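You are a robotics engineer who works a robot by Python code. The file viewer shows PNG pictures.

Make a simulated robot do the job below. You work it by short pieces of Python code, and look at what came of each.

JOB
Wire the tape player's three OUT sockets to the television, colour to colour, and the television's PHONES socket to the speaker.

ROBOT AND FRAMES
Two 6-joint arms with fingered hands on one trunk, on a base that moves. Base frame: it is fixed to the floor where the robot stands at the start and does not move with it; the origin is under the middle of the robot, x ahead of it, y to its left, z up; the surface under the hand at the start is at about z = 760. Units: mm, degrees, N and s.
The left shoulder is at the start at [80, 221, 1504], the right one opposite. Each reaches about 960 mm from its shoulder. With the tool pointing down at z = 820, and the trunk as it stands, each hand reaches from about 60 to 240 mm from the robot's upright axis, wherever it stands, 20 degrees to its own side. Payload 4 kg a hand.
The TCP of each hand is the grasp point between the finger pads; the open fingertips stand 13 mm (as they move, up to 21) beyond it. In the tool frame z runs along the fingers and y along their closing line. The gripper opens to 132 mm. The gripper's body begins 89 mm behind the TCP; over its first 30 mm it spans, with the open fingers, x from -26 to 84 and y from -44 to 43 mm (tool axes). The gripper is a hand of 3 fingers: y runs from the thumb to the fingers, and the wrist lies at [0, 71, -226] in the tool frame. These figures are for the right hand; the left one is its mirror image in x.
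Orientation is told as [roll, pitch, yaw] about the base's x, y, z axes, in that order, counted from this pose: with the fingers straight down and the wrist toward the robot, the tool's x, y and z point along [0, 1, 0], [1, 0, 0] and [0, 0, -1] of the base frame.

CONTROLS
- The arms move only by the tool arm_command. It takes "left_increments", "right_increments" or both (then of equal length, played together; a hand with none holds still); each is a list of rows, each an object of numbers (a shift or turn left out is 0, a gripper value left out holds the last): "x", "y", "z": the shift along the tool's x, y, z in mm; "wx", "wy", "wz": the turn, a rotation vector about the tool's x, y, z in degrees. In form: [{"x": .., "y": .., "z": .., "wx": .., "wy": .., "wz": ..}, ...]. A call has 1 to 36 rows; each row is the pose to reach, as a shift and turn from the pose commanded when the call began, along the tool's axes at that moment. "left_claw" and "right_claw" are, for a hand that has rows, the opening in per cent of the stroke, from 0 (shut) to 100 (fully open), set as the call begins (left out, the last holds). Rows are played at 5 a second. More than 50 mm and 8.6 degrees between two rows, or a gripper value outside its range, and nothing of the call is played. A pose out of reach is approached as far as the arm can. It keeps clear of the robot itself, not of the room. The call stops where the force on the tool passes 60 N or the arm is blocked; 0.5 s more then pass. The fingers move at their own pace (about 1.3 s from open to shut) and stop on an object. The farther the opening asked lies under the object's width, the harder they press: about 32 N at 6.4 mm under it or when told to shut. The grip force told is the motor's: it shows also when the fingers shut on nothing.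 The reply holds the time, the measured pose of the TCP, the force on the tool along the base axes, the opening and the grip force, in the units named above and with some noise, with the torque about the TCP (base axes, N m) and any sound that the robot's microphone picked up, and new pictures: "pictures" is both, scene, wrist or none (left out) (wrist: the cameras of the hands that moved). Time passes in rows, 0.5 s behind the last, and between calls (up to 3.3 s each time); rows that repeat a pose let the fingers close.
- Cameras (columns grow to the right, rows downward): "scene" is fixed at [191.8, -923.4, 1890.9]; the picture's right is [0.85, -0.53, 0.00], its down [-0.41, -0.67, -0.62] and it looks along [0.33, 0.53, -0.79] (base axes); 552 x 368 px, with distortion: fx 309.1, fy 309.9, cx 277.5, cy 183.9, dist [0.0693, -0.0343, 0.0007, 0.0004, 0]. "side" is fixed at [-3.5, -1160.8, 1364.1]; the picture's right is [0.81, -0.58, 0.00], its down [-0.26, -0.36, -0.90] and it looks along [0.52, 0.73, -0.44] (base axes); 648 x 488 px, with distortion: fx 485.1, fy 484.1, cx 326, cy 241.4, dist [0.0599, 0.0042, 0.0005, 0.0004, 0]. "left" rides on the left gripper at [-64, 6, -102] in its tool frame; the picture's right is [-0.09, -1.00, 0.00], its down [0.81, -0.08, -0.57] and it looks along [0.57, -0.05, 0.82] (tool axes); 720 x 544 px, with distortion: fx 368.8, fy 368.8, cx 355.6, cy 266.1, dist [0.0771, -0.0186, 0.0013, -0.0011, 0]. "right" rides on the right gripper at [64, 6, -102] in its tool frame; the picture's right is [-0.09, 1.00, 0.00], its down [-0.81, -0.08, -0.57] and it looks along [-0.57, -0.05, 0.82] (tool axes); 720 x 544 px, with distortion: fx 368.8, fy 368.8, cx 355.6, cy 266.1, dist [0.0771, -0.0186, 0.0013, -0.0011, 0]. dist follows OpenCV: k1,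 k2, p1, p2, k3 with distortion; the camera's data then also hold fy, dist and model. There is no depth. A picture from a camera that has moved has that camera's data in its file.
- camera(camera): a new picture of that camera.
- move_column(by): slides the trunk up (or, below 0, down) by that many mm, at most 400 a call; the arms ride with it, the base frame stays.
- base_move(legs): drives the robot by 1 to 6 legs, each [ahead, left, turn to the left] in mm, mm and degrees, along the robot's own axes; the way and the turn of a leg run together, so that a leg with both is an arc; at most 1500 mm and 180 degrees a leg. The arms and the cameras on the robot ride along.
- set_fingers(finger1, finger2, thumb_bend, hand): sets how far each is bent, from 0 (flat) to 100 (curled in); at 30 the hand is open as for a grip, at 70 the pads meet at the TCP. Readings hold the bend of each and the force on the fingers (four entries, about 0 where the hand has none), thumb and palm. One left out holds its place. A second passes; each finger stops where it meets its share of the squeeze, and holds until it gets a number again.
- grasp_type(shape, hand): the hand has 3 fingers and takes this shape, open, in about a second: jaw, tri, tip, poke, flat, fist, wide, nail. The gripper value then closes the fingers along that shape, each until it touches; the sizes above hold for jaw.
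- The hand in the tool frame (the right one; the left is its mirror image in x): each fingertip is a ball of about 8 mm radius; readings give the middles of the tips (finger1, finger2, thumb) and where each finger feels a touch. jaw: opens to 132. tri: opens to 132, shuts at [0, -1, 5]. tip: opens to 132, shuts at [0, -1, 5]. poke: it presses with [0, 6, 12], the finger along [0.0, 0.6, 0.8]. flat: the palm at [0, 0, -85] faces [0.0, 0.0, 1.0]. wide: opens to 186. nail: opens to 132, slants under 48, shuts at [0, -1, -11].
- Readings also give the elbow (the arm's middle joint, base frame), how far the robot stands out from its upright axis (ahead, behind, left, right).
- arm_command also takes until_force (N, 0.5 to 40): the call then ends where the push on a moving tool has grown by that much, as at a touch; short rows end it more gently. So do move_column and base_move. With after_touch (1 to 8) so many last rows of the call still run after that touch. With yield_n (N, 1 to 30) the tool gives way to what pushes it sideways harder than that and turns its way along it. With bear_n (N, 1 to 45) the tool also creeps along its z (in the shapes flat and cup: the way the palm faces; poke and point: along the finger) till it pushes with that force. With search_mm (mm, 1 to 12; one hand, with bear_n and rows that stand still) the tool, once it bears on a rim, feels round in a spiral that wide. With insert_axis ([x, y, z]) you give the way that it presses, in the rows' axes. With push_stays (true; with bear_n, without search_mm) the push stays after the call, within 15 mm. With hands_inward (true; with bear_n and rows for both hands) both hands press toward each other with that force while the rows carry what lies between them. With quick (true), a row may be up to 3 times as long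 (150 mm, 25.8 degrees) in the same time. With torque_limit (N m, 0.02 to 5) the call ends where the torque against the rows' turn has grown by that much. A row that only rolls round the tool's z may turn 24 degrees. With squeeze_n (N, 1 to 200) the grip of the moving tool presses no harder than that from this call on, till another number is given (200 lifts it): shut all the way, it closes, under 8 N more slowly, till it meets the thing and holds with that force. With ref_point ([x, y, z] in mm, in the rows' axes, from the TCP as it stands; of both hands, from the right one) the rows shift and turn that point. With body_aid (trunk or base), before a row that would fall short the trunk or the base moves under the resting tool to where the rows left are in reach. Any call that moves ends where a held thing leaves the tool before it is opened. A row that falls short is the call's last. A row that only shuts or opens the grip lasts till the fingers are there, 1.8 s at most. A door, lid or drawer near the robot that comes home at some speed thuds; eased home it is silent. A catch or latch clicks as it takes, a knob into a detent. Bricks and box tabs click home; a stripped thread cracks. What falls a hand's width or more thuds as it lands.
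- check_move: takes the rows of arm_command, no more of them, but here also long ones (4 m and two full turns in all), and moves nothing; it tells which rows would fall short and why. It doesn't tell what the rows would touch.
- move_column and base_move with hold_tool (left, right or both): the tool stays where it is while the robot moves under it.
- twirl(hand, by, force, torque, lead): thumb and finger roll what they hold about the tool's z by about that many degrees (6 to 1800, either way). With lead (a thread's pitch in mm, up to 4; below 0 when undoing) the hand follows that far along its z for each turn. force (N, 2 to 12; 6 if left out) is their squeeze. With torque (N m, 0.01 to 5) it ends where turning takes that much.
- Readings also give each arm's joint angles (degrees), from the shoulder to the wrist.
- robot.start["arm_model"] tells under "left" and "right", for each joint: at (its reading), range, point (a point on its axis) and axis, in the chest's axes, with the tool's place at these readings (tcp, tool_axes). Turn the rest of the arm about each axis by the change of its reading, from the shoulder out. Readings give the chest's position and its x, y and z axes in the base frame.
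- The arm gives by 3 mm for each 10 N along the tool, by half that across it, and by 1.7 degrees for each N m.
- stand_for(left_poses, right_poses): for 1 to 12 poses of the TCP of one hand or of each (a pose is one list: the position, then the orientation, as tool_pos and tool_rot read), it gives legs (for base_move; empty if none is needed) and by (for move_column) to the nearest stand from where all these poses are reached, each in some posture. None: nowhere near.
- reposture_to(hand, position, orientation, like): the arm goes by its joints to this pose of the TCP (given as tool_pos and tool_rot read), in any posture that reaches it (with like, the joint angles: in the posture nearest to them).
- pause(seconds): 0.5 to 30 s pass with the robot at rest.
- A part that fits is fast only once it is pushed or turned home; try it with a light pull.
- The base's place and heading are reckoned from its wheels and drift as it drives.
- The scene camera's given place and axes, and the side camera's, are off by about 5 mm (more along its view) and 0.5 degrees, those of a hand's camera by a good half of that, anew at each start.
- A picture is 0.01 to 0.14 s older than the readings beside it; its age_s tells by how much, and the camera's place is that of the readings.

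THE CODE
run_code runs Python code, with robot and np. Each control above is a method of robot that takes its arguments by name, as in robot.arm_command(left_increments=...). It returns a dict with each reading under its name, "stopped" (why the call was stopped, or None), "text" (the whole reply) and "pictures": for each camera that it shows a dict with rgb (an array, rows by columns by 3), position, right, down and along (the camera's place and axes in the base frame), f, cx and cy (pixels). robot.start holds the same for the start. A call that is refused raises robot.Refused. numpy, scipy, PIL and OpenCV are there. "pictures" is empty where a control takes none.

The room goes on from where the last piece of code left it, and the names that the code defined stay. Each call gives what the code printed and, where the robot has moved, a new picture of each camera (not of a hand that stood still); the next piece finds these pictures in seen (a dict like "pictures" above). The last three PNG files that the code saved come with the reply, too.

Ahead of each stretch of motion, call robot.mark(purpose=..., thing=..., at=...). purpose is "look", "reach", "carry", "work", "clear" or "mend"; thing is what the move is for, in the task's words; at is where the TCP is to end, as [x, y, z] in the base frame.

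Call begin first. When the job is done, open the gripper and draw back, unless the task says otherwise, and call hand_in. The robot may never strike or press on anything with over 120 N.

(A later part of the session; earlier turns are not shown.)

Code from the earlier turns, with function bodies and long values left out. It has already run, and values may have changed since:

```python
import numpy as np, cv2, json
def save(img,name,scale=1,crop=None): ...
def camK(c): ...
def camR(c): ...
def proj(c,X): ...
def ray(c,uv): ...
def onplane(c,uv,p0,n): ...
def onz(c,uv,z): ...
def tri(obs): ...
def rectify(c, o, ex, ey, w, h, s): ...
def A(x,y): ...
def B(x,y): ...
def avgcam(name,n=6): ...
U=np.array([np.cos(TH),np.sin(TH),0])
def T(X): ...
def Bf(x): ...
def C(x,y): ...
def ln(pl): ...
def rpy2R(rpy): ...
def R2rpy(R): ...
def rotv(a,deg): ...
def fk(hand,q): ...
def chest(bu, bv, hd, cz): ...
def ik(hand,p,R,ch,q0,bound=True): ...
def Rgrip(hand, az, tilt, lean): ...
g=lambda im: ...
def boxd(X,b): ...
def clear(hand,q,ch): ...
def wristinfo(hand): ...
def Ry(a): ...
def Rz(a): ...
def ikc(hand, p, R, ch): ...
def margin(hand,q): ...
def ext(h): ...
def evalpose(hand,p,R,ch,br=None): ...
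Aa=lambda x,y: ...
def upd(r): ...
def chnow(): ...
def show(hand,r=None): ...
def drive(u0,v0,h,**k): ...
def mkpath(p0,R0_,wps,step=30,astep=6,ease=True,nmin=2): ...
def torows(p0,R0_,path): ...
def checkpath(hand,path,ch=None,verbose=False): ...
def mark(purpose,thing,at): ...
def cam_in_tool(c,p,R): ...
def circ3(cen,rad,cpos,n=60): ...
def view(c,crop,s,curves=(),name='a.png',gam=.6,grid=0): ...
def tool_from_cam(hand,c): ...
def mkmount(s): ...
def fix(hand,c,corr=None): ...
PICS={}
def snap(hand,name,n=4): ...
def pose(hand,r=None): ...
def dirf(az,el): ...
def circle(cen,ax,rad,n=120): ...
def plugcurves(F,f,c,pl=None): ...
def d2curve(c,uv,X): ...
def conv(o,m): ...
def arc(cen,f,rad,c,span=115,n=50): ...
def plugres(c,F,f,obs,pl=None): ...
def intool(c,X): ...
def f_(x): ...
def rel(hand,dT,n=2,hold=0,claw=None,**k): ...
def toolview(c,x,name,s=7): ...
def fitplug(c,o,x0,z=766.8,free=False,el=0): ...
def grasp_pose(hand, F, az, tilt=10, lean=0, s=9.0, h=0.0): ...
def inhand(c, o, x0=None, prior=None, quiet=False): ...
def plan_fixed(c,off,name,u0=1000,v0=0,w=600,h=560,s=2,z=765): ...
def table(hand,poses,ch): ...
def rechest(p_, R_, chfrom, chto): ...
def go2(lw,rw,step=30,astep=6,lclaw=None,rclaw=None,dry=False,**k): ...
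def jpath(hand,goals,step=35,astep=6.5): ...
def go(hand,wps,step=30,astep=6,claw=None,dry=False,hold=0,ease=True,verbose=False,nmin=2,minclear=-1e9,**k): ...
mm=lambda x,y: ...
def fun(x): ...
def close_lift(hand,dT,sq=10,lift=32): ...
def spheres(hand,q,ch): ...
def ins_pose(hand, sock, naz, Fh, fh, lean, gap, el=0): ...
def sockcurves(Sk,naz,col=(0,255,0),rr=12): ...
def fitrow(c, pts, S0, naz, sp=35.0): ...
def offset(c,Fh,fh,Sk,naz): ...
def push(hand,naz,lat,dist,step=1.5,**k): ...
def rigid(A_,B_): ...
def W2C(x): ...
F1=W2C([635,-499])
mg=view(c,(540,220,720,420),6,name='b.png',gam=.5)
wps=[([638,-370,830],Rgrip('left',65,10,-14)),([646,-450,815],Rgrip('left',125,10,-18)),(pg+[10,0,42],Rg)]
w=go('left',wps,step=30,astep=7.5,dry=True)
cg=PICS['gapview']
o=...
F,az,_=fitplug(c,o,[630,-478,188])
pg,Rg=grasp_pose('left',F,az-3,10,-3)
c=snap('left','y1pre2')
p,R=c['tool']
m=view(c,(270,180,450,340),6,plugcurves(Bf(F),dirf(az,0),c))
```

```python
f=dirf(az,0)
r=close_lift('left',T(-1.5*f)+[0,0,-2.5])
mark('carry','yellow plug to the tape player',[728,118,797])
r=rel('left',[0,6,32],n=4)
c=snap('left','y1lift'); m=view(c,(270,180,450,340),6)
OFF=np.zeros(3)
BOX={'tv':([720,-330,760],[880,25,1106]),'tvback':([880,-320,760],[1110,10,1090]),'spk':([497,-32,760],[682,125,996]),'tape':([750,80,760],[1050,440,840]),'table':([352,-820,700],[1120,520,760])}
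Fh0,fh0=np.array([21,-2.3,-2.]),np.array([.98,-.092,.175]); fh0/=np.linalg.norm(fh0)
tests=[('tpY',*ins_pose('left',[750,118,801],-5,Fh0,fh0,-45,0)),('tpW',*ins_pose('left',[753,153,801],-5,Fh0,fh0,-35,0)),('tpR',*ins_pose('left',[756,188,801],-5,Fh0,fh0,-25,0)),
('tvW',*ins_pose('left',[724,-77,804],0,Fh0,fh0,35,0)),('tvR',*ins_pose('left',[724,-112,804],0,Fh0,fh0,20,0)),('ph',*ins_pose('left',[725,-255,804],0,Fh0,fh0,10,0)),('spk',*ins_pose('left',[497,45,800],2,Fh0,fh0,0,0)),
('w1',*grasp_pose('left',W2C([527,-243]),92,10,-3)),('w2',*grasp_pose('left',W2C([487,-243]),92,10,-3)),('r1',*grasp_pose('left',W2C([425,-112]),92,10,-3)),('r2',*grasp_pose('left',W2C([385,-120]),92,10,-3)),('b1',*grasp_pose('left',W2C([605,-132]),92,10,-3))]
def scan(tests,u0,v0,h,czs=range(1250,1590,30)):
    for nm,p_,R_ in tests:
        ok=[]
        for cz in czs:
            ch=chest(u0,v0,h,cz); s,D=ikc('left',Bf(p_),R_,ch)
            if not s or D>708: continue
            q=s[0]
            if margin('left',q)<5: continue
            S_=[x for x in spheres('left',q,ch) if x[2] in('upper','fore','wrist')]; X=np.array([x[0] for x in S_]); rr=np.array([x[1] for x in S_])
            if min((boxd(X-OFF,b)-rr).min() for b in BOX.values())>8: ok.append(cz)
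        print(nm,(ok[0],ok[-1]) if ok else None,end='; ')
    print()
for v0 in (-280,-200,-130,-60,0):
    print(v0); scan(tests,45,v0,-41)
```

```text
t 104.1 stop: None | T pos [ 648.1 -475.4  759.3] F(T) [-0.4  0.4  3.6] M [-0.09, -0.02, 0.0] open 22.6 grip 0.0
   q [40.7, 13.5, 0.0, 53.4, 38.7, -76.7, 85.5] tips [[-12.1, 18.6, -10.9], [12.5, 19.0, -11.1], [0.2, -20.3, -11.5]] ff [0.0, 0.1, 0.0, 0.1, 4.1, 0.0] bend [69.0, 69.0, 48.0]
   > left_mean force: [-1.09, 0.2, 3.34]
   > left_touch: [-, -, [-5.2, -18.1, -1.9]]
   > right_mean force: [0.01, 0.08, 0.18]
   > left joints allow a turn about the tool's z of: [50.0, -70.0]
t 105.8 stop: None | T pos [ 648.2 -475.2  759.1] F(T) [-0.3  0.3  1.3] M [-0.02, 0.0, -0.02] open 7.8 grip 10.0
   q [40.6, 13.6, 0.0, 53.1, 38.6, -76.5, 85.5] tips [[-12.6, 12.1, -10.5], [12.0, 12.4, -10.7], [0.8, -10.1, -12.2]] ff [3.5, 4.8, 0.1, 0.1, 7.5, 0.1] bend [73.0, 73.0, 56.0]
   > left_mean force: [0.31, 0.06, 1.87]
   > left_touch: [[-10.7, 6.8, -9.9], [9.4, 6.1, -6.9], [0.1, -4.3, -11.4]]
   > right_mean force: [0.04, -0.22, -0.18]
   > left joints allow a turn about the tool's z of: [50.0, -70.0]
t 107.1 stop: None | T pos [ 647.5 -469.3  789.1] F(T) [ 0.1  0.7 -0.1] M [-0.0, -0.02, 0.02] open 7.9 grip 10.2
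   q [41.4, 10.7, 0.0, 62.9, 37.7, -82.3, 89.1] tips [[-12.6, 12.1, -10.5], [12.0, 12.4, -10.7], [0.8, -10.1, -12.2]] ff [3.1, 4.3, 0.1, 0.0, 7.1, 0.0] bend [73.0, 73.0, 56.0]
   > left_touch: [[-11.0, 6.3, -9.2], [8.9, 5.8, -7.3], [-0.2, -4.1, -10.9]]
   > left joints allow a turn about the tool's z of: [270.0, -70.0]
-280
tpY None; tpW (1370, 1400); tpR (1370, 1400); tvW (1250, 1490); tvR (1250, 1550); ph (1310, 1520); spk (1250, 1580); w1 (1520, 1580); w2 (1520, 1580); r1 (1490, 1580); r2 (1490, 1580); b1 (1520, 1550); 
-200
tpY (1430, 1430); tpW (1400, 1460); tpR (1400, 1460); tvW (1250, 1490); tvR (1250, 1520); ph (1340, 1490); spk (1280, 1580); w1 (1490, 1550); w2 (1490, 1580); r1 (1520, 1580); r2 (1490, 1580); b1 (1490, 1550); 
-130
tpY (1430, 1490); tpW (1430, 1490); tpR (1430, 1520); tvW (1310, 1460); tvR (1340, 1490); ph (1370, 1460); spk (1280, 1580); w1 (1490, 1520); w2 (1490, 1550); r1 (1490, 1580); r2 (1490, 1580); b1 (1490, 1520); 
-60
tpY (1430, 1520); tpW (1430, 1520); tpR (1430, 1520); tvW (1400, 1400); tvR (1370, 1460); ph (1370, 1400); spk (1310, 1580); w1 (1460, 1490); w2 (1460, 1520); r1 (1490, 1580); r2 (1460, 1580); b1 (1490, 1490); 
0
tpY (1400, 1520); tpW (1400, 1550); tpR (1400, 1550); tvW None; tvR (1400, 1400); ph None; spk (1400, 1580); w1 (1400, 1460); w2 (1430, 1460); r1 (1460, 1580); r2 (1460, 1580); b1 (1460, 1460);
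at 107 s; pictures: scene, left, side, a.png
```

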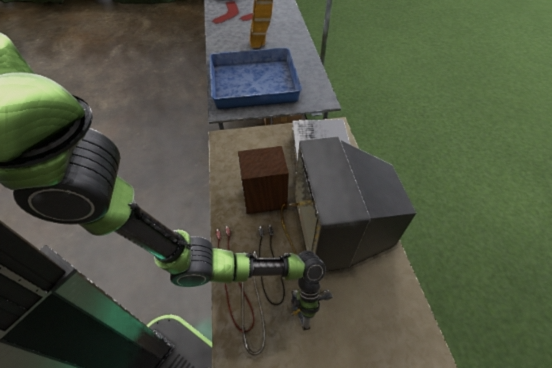

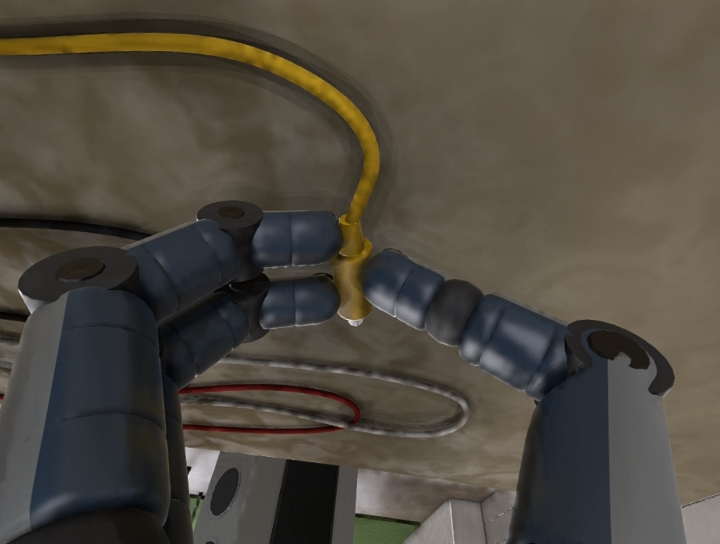

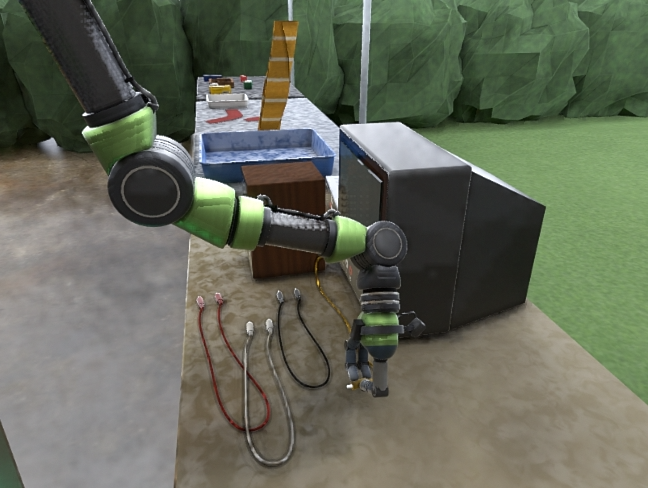

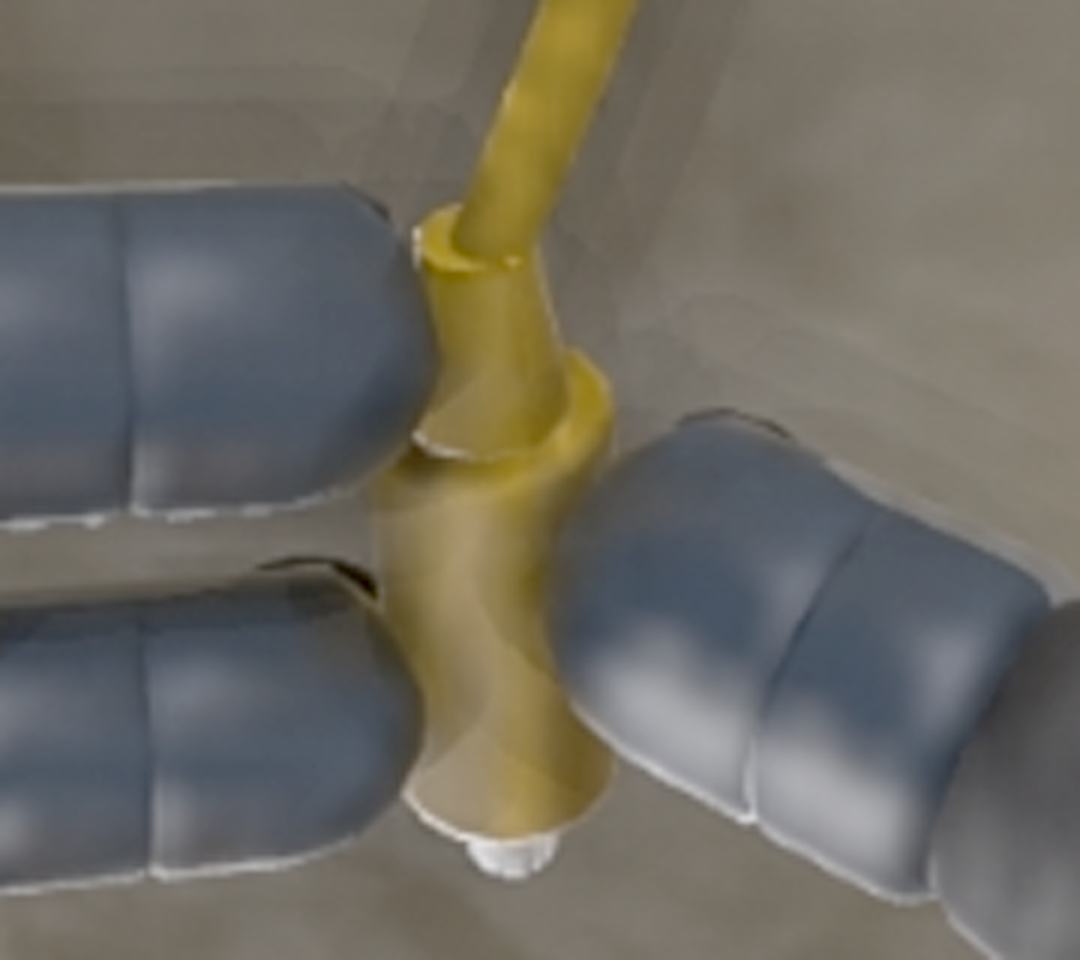

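```python
r=upd(robot.move_column(by=65)); show('left')
wps=[([645,-430,880],Rgrip('left',135,10,-18)),([642,-370,940],Rgrip('left',85,15,-30)),([655,-305,1040],Rgrip('left',45,30,-15)),([685,-255,1125],Rgrip('left',25,42,0)),([735,-225,1140],Rgrip('left',15,45,0))]
w=go('left',wps,step=30,astep=7.5,dry=True,verbose=True)
```

```text
t 108.4 stop: None | T pos [ 647.7 -468.1  854.1] F(T) [-0.2 -0.2  1. ] M [-0.01, -0.01, -0.01] open 7.8 grip 10.1
   q [41.4, 10.9, 0.0, 62.4, 37.6, -82.1, 89.0] tips [[-12.6, 12.1, -10.5], [12.0, 12.4, -10.7], [-0.3, -9.9, -14.0]] ff [3.1, 3.8, 0.0, 0.0, 6.6, 0.1] bend [73.0, 73.0, 56.0]
   > left_touch: [[-10.8, 6.8, -9.5], [10.1, 6.2, -6.8], [-0.8, -4.4, -11.4]]
0 [ 648.1 -467.4  855. ] [ 40.3  11.4   0.   61.8  36.5 -82.9  87.1] 654 (41.6, 'tv', 'wrist')
1 [ 647.6 -462.9  856.9] [ 39.3  11.6   0.   62.4  33.3 -85.7  83.1] 653 (48.1, 'tv', 'wrist')
2 [ 647.1 -458.   859.7] [ 38.3  11.4   0.   63.3  30.1 -88.5  78.9] 650 (55.2, 'tv', 'wrist')
3 [ 646.7 -452.7  863.2] [ 37.3  11.1   0.   64.7  26.6 -91.3  74.7] 646 (62.5, 'tv', 'wrist')
4 [ 646.2 -447.   867.3] [ 36.3  10.4   0.   66.4  23.1 -93.9  70.2] 642 (69.8, 'tv', 'wrist')
5 [ 645.8 -440.9  871.8] [ 35.4   9.6   0.   68.3  19.4 -96.3  65.4] 636 (77.0, 'tv', 'wrist')
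6 [ 645.3 -434.5  876.6] [ 34.6   8.6   0.   70.5  15.5 -98.6  60.4] 629 (80.8, 'tv', 'knuckle')
7 [ 644.8 -427.8  881.7] [  34.     7.1    0.    73.2   11.7 -100.4   54.8] 621 (78.0, 'tv', 'knuckle')
8 [ 644.2 -420.5  887.6] [  33.8    5.1    0.    76.6    8.  -101.6   48.5] 610 (75.3, 'tv', 'knuckle')
9 [ 643.5 -412.6  894.6] [  33.9    3.     0.    80.2    4.3 -102.6   41.8] 598 (72.6, 'tv', 'knuckle')
10 [ 642.9 -404.2  902.7] [  34.2    0.8    0.    83.9    0.5 -103.1   34.6] 584 (69.8, 'tv', 'knuckle')
11 [ 642.3 -395.3  911.7] [  34.9   -1.4    0.    87.7   -3.2 -103.1   27.1] 570 (67.2, 'tv', 'knuckle')
12 [ 641.9 -386.   921.6] [  35.8   -3.7    0.    91.4   -6.7 -102.7   19.1] 555 (64.7, 'tv', 'knuckle')
13 [ 641.9 -376.4  932.4] [  37.2   -5.8    0.    95.1  -10.  -101.7   10.8] 540 (60.9, 'tv', 'dip')
14 [ 642.2 -366.6  944.2] [  38.5   -7.2    0.    98.1  -13.6 -101.3    2.8] 528 (56.9, 'tv', 'dip')
15 [ 643.1 -356.   958.7] [  39.    -7.4    0.   100.3  -18.4 -102.8   -4.8] 518 (52.2, 'tv', 'dip')
16 [ 644.6 -344.5  975.7] [  39.7   -7.5    0.   102.8  -23.2 -104.   -12.9] 507 (47.4, 'tv', 'dip')
17 [ 646.9 -332.6  994.6] [  40.5   -7.6    0.   105.5  -27.9 -104.5  -21.5] 495 (42.8, 'tv', 'dip')
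18 [ 650.  -320.3 1014.6] [  41.5   -7.5    0.   108.2  -32.3 -104.3  -30.3] 483 (38.7, 'tv', 'dip')
19 [ 653.9 -308.  1035. ] [  42.7   -7.3    0.   110.7  -36.4 -103.3  -39.3] 471 (35.4, 'tv', 'dip')
20 [ 658.6 -295.3 1057.4] [  43.1   -7.5    0.   113.4  -41.  -101.1  -46.1] 458 (32.5, 'tv', 'dip')
21 [ 664.6 -281.4 1084.1] [ 43.6  -7.6   0.  116.3 -45.4 -98.1 -52.7] 443 (29.2, 'tv', 'dip')
22 [ 673.1 -267.5 1108.9] [ 44.6  -7.4   0.  118.5 -48.9 -94.1 -58.9] 432 (33.1, 'tv', 'dip')
23 [ 685.3 -254.8 1125.2] [ 45.6  -7.1   0.  119.  -51.5 -88.5 -63.7] 430 (37.1, 'tv', 'dip')
24 [ 705.1 -241.3 1134.6] [ 49.3  -5.6   0.  118.5 -48.2 -82.2 -68.4] 433 (31.5, 'tv', 'dip')
25 [ 724.9 -230.1 1139.1] [ 52.   -3.6   0.  116.7 -45.3 -77.4 -71.9] 441 (29.0, 'tv', 'dip')
26 [ 735. -225. 1140.] [ 53.2  -2.6   0.  115.5 -43.9 -75.1 -73.4] 447 (29.3, 'tv', 'dip')
path n 27 margin 10.5 Dmax 654 clear (29.0, 'tv', 'dip') maxdq 9.0 end q [ 53.2  -2.6   0.  115.5 -43.9 -75.1 -73.4]
at 108 s; pictures: scene, right, left, side
```

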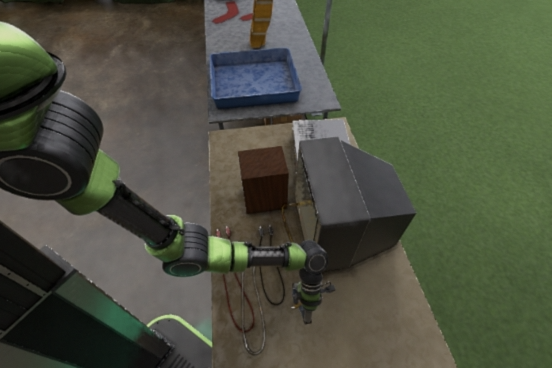

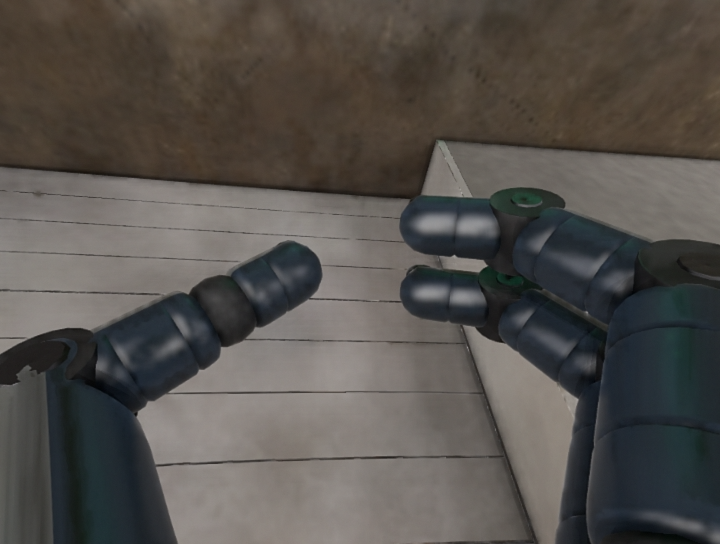

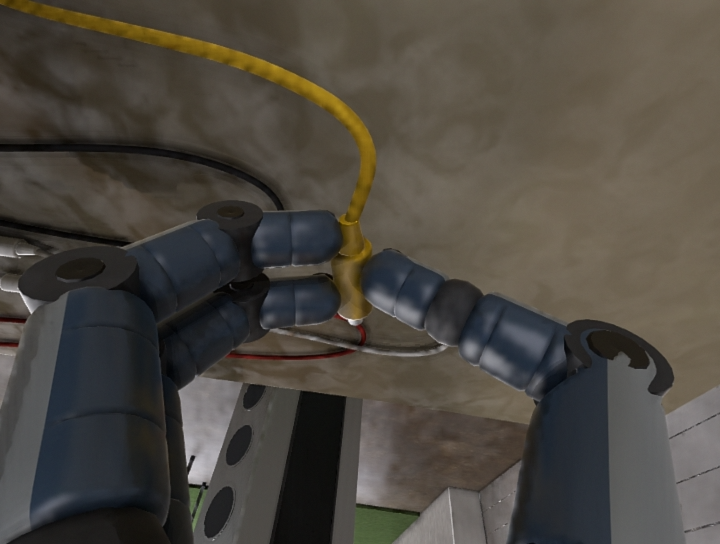

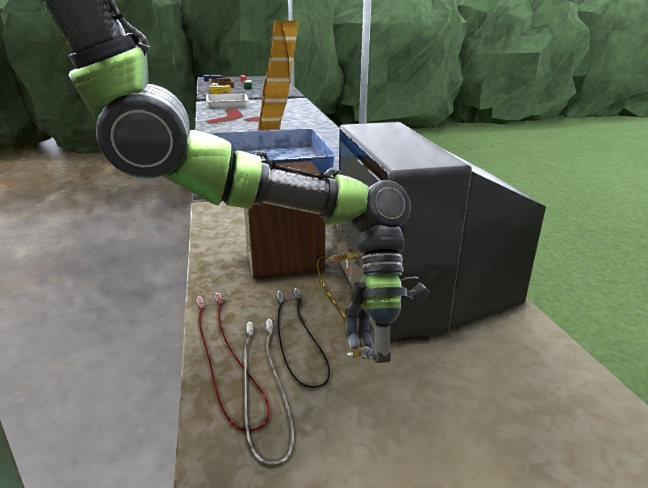

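```python
wps[0]=([645,-405,880],wps[0][1]); wps[1]=([642,-345,940],wps[1][1]); wps[2]=([655,-290,1040],wps[2][1])
r=go('left',wps,step=30,astep=7.5,minclear=15)
```

```text
path n 27 margin 11.9 Dmax 654 clear (28.6, 'tv', 'dip') maxdq 8.4 end q [ 53.2  -2.6   0.  115.5 -43.9 -75.1 -73.4]
t 114.0 stop: stopped in row 27 (left hand): the held thing left the tool; the commanded pose is now the measured one | T pos [ 695.4 -249.5 1129.5] F(T) [-0.5  0.1  0. ] M [-0.02, 0.0, -0.01] open 0.1 grip 4.3
   q [48.1, -6.5, 0.0, 119.1, -49.0, -85.2, -66.8] tips [[-11.7, 7.9, -10.3], [12.0, 4.8, -11.2], [1.0, -6.7, -11.8]] ff [0.1, 0.0, 0.0, 0.0, 0.0, 0.0] bend [75.0, 76.0, 61.0]
   > left joints allow a turn about the tool's z of: [80.0, -60.0]
   > heard: thud
   > stopped in row 27 (left hand): the held thing left the tool; the commanded pose is now the measured one
at 114 s; pictures: scene, left, side
```

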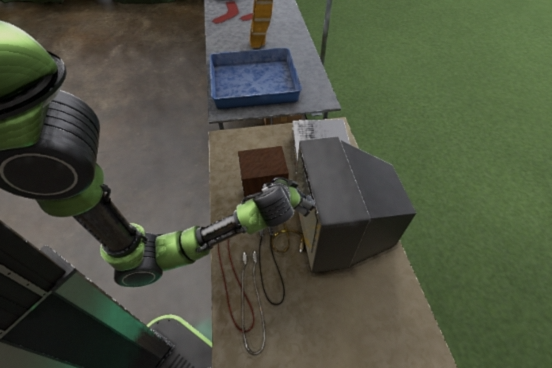

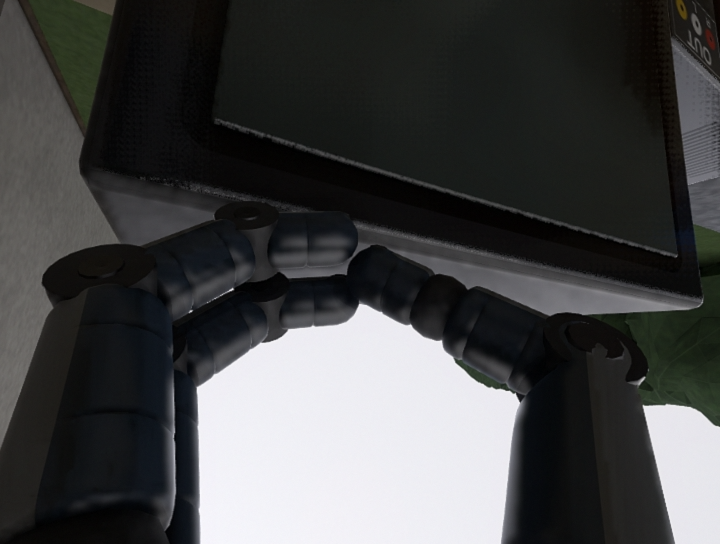

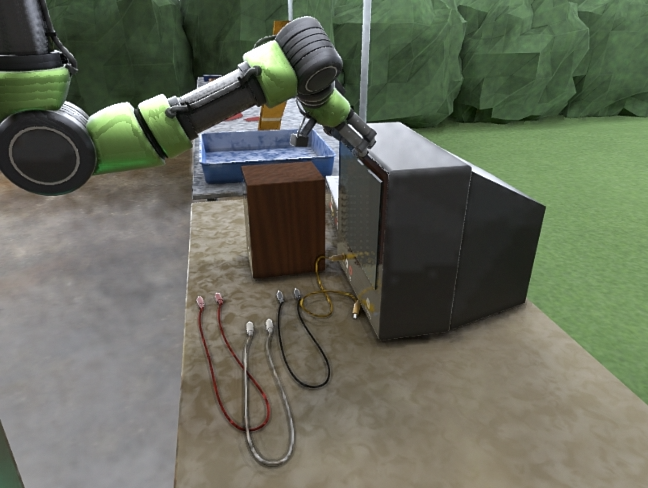

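```python
sd6=avgcam('side',8); sc6=avgcam('scene',8)
view(sd6,(280,235,390,335),10,name='a.png',gam=.55)
view(sc6,(255,200,325,270),14,name='b.png',gam=.5)
cT=snap('left','top',4)
print(T(onplane(cT,[(80,168),(703,303),(400,232)],U*723,U)))
print(T(onplane(cT,[(216,122),(680,256)],U*719,U)))
for cam,off,name in ((sd6,(9.7,-14),'c.png'),): plan_fixed(cam,off,name,u0=780,v0=-20,w=330,h=250,s=3.5)
```

```text
[[ 723.  -332.1 1112.2]
 [ 723.    36.1 1107.2]
 [ 723.  -215.1 1107.5]]
[[ 719.  -297.5 1084.9]
 [ 719.     5.7 1079.3]]
at 118 s; pictures: a.png, b.png, c.png
```

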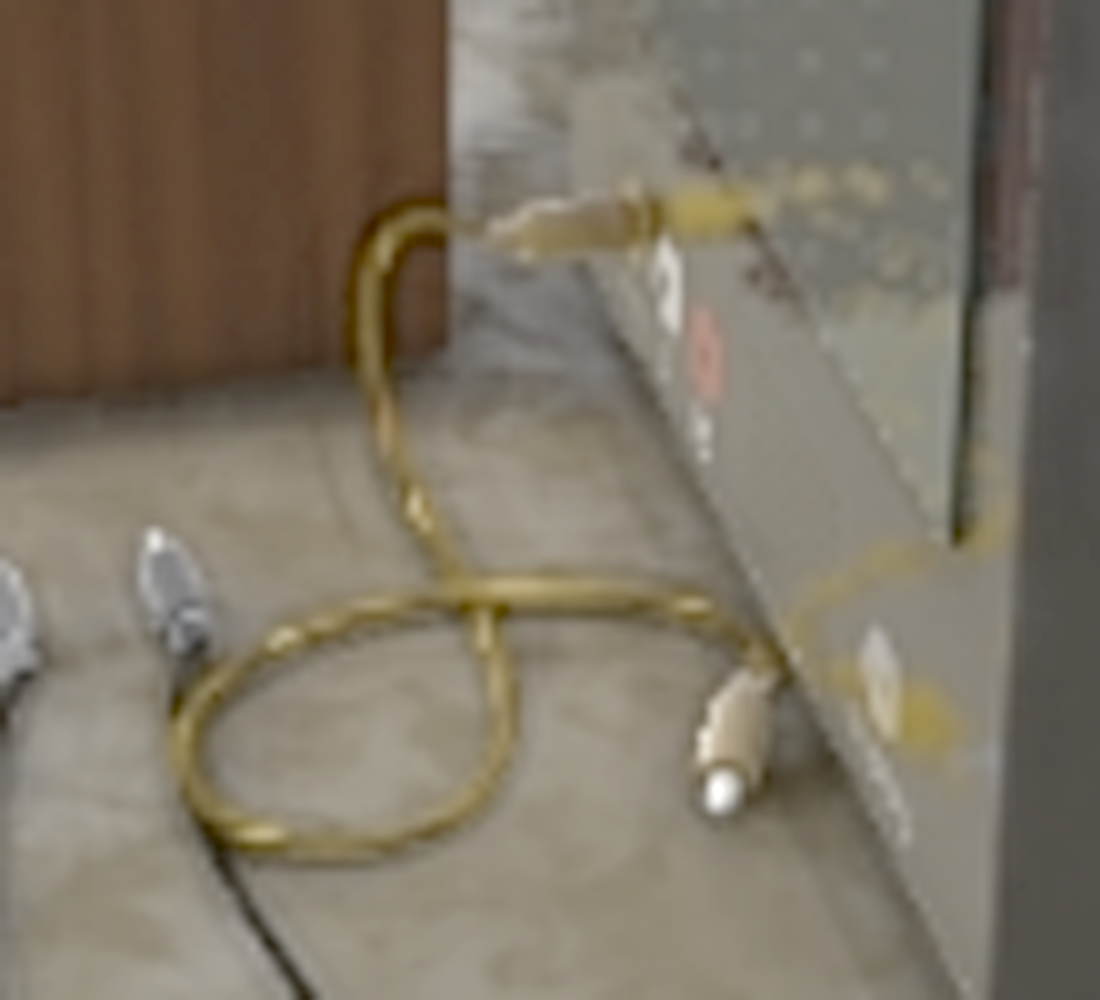

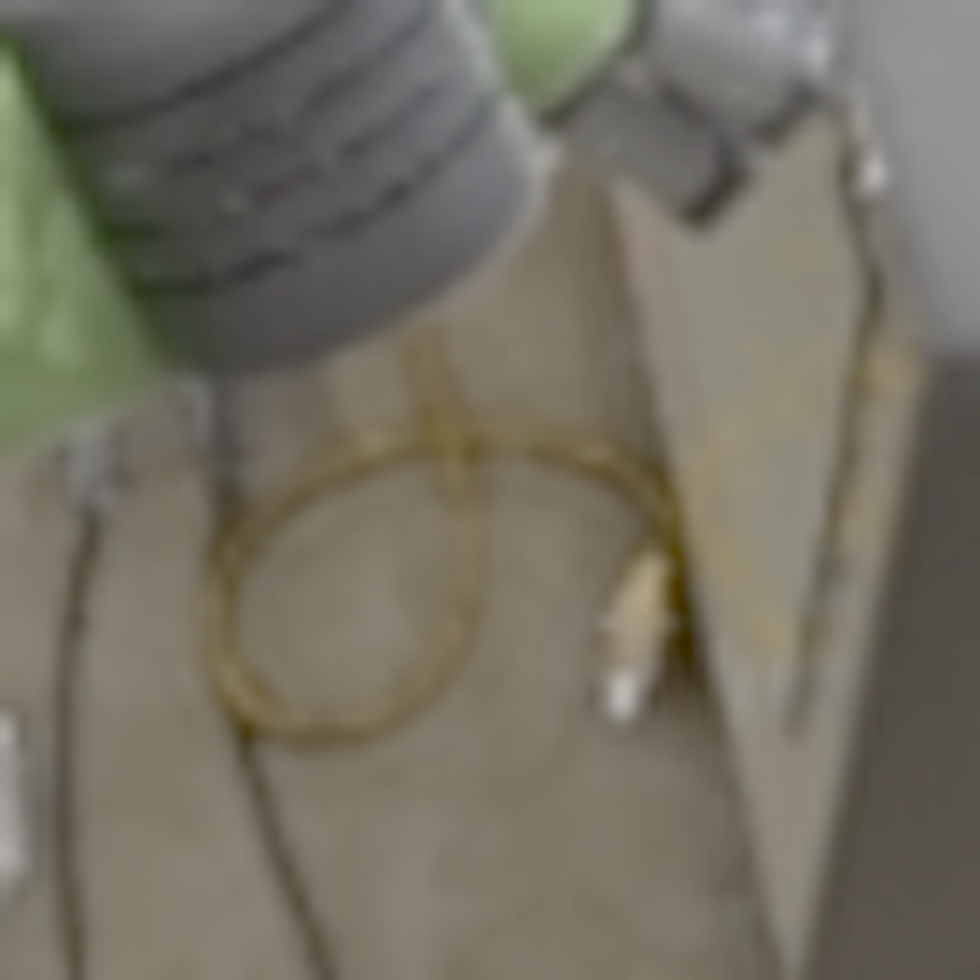

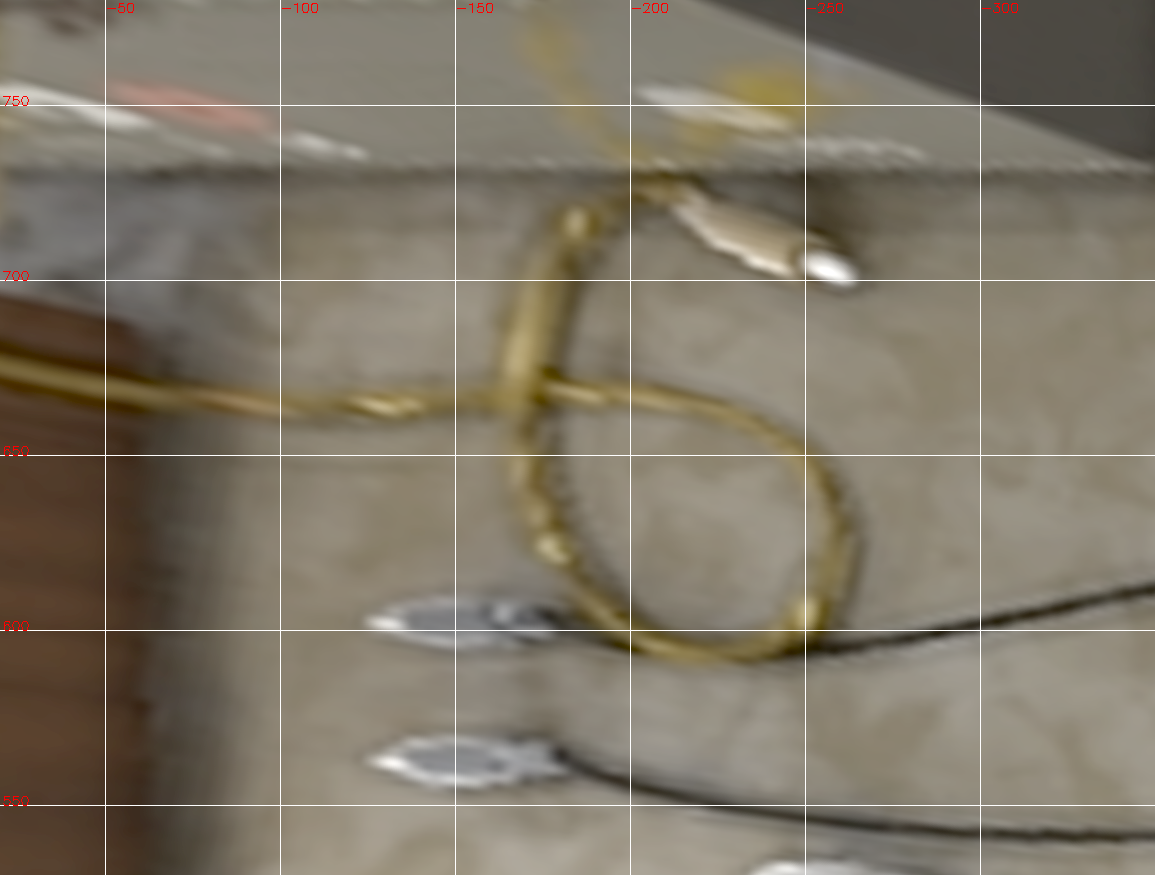

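```python
BOX['tv']=([720,-332,760],[880,36,1110])
Pc=W2C([692,-172]); print(Pc, W2C([667,-168]), W2C([705,-249]))
mark('mend','fallen yellow plug: draw it out by its cord',[Pc[0],Pc[1],760])
Rc=Rgrip('left',-12,4,-3)
wps=[([665,-225,1060],Rgrip('left',12,30,0)),([Pc[0]-12,Pc[1]-2,805+62],Rc)]
r=go('left',wps,step=32,astep=6,claw=15,minclear=15)
r=upd(robot.move_column(by=-62)); show('left')
c=snap('left','cord1'); p,R=c['tool']; print(T(p),R2rpy(R))
plan_fixed(c,(0,0),'a.png',u0=750,v0=-60,w=220,h=190,s=5,z=764)
```

```text
[ 678.8 -154.7] [ 653.7 -151.6] [ 694.6 -231.2]
path n 12 margin 28.6 Dmax 647 clear (25.3, 'tv', 'dip') maxdq 8.6 end q [  68.3   11.2    0.    64.3  -33.1  -52.4 -112.6]
t 120.8 stop: None | T pos [ 667.7 -156.8  866.4] F(T) [-0.8 -0.4  0.6] M [0.02, -0.04, -0.01] open 19.8 grip 0.1
   q [68.8, 11.0, 0.0, 64.6, -32.7, -52.5, -112.8] tips [[-12.0, 18.1, -11.0], [11.9, 18.5, -10.1], [0.6, -19.4, -12.9]] ff [0.0, 0.0, 0.0, 0.0, 0.0, 0.0] bend [70.0, 70.0, 48.0]
   > left joints allow a turn about the tool's z of: [30.0, -90.0]
t 122.2 stop: None | T pos [ 667.2 -156.5  804.2] F(T) [ 0.   0.2 -0.4] M [0.01, -0.03, 0.01] open 19.8 grip 0.1
   q [68.7, 11.0, 0.0, 64.7, -32.8, -52.5, -112.8] tips [[-12.0, 18.1, -11.0], [11.9, 18.5, -10.1], [0.6, -19.4, -12.9]] ff [0.1, 0.1, 0.1, 0.0, 0.0, 0.1] bend [70.0, 70.0, 48.0]
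[ 668.  -157.9  804.9] [   4.2   -3.  -124.6]
at 122 s; pictures: scene, right, left, side, a.png
```

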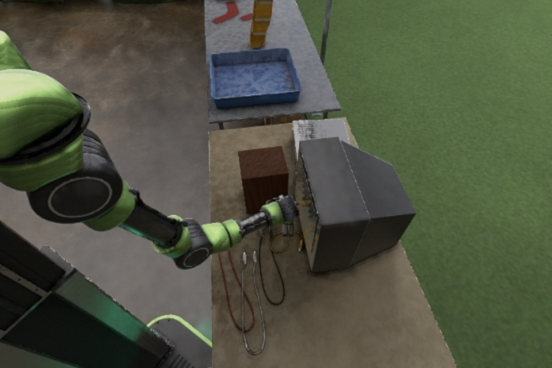

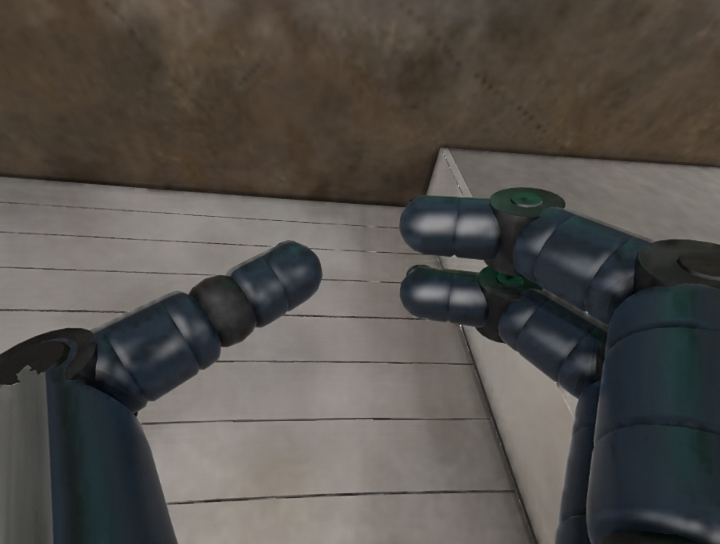

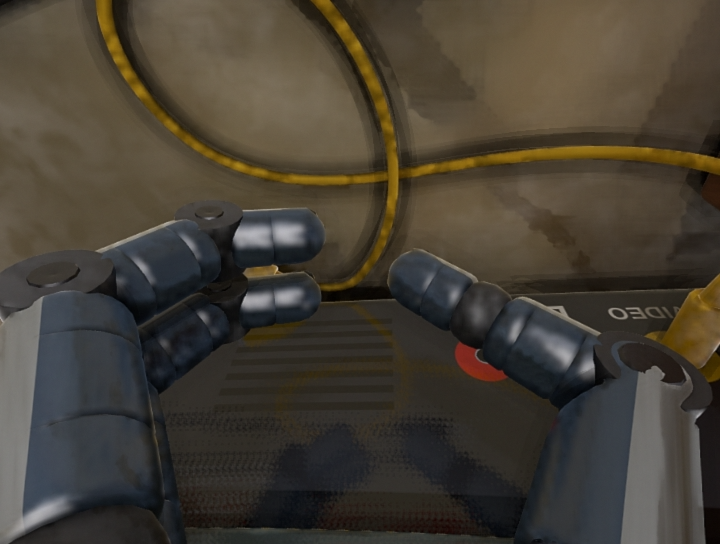

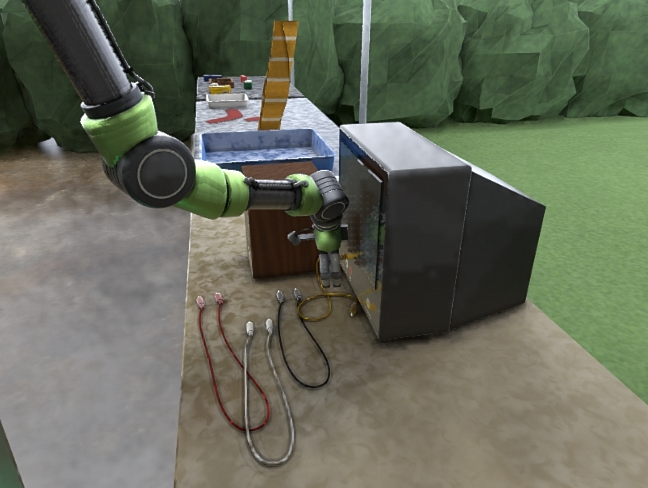

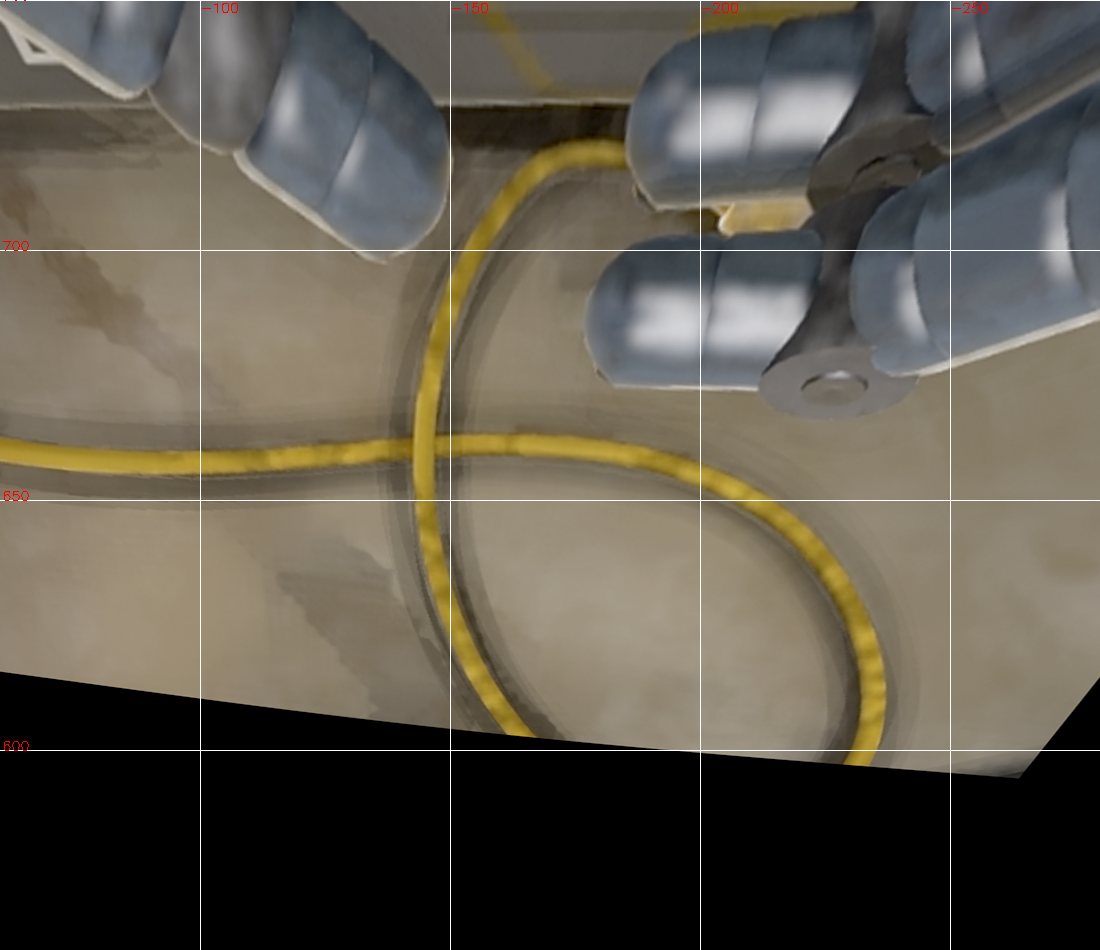

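```python
Rc=Rgrip('left',-16,2,-1)
r=go('left',[([682,-150,780],Rc),([684,-149.5,764],Rc)],step=10,astep=3,claw=12,minclear=2)
r=rel('left',[0,0,-3],n=1,hold=3,bear_n=3)
r=rel('left',[0,0,0],n=1,hold=3,claw=0,squeeze_n=8,bear_n=3)
c=snap('left','cord2'); view(c,(230,150,490,370),4)
```

```text
path n 7 margin 39.1 Dmax 691 clear (6.3, 'tv', 'body') maxdq 3.4 end q [  67.    18.7    0.    45.4  -41.8  -42.5 -105.1]
t 124.1 stop: None | T pos [ 683.  -147.8  763.7] F(T) [ 0.5 -0.6 -0.1] M [-0.02, 0.02, -0.01] open 14.7 grip 0.1
   q [67.7, 18.6, 0.0, 45.9, -40.9, -42.7, -106.8] tips [[-12.1, 16.7, -11.2], [12.3, 14.9, -9.4], [0.2, -17.5, -12.1]] ff [0.1, 0.0, 0.0, 0.0, 0.1, 0.0] bend [71.0, 71.0, 51.0]
   > left joints allow a turn about the tool's z of: [30.0, -40.0]
t 125.0 stop: None | T pos [ 683.2 -148.9  758.9] F(T) [-0.2  0.6  3.7] M [0.01, 0.01, 0.02] open 15.3 grip 0.1
   q [67.7, 19.4, 0.0, 43.7, -42.0, -41.7, -105.3] tips [[-12.1, 16.7, -11.2], [12.3, 14.9, -9.4], [0.2, -17.5, -12.1]] ff [0.0, 0.0, 0.0, 0.1, 3.1, 0.1] bend [71.0, 71.0, 51.0]
   > left_mean force: [-0.21, 0.8, 2.77]
   > left_touch: [-, -, [-5.5, -14.9, -1.6]]
   > right_mean force: [0.14, 0.25, 0.09]
   > left joints allow a turn about the tool's z of: [30.0, -30.0]
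t 126.7 stop: None | T pos [ 683.6 -148.6  758.8] F(T) [0.5 1.5 3.1] M [0.02, 0.01, -0.01] open 0.1 grip 7.6
   q [67.7, 19.4, 0.0, 43.9, -41.9, -41.7, -105.4] tips [[-11.8, 5.2, -9.9], [12.3, 4.7, -9.5], [0.4, -8.2, -12.5]] ff [0.0, 0.0, 0.0, 0.1, 2.7, 0.1] bend [76.0, 76.0, 60.0]
   > left_mean force: [0.49, 0.48, 3.65]
   > left_touch: [-, -, [-5.1, -5.0, -2.1]]
   > right_mean force: [0.13, 0.34, 0.12]
   > left joints allow a turn about the tool's z of: [30.0, -40.0]
at 127 s; pictures: scene, left, side, a.png
```

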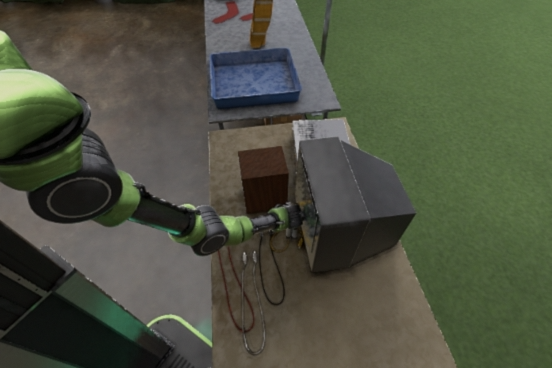

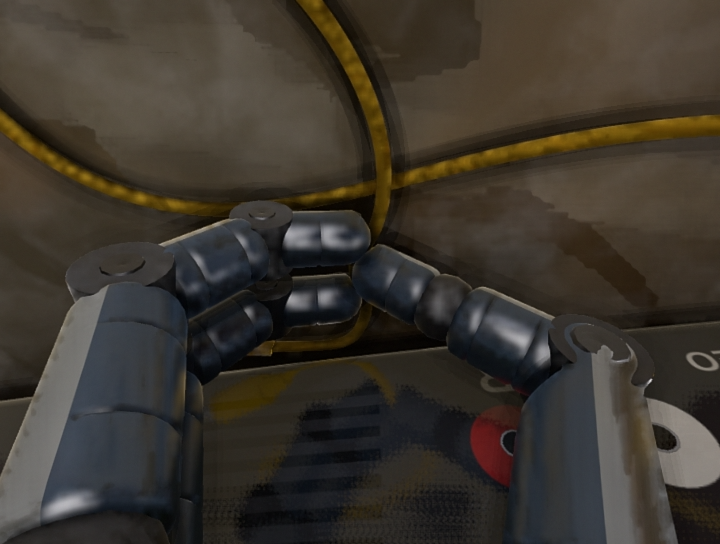

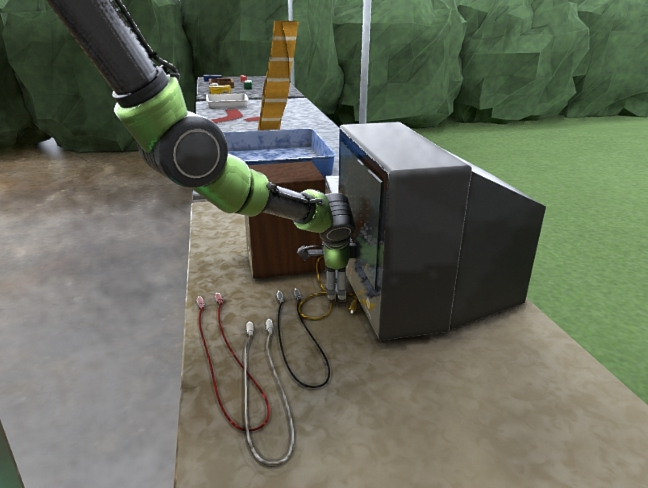

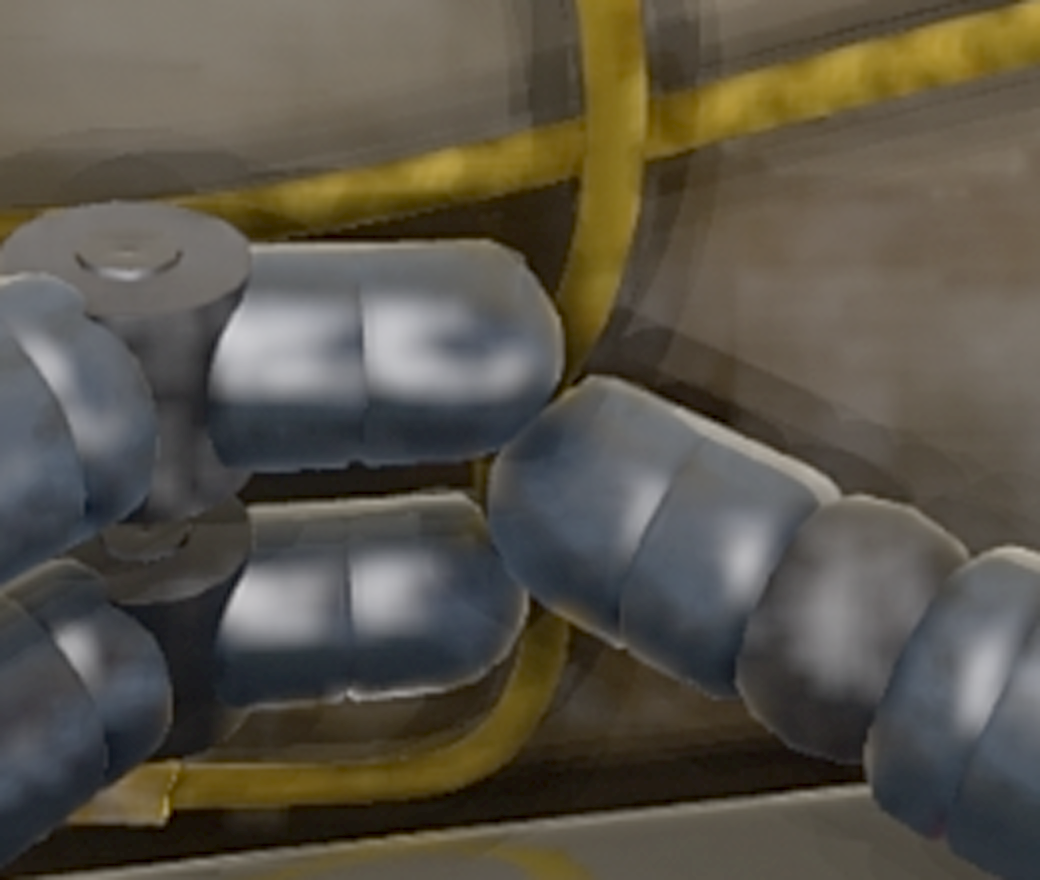

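```python
print('relief end',T(onz(c,(271.5,348),766.8)),'tv edge',T(onz(c,[(200,376),(440,347),(700,323)],767.8)))
r=rel('left',[0,0,14],n=2,claw=17)
Rc=Rgrip('left',0,9,8)
r=go('left',[([682,-175,788],Rgrip('left',-8,6,3)),([684,-192,797],Rc)],step=14,astep=4,minclear=3)
c=snap('left','rake1'); p,R=c['tool']; print(T(p),R2rpy(R))
m=view(c,(150,180,450,400),4,plugcurves(Bf([694.6,-231.2,766.8]),dirf(-114,0),c),gam=.5)
```

```text
relief end [[ 715.1 -187.2  766.8]] tv edge [[ 725.  -220.   767.8]
 [ 723.2 -124.4  767.8]
 [ 722.6  -41.9  767.8]]
t 127.6 stop: None | T pos [ 683.1 -148.6  772.3] F(T) [-0.8  0.1 -0.4] M [0.03, -0.02, -0.03] open 22.6 grip 0.1
   q [67.7, 17.4, 0.0, 49.5, -39.3, -44.5, -108.9] tips [[-11.8, 18.8, -10.1], [12.0, 19.8, -11.3], [-0.7, -21.5, -12.0]] ff [0.0, 0.1, 0.0, 0.0, 0.1, 0.1] bend [69.0, 69.0, 48.0]
   > left joints allow a turn about the tool's z of: [30.0, -50.0]
path n 7 margin 40.8 Dmax 679 clear (9.1, 'tv', 'body') maxdq 5.3 end q [ 57.3   9.1   0.   62.4 -52.6 -58.9 -80. ]
t 129.4 stop: None | T pos [ 684.  -189.9  796.8] F(T) [0.1 0.1 0.8] M [0.02, -0.0, 0.03] open 22.5 grip 0.1
   q [58.1, 8.8, 0.0, 62.9, -52.1, -58.3, -81.2] tips [[-11.8, 19.1, -10.4], [12.0, 19.8, -11.3], [-0.7, -21.5, -12.0]] ff [0.0, 0.0, 0.0, 0.1, 0.1, 0.0] bend [69.0, 69.0, 48.0]
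   > left joints allow a turn about the tool's z of: [50.0, -280.0]
[ 683.3 -191.6  797.1] [   8.9    8.  -113.2]
at 129 s; pictures: scene, left, side, a.png
```

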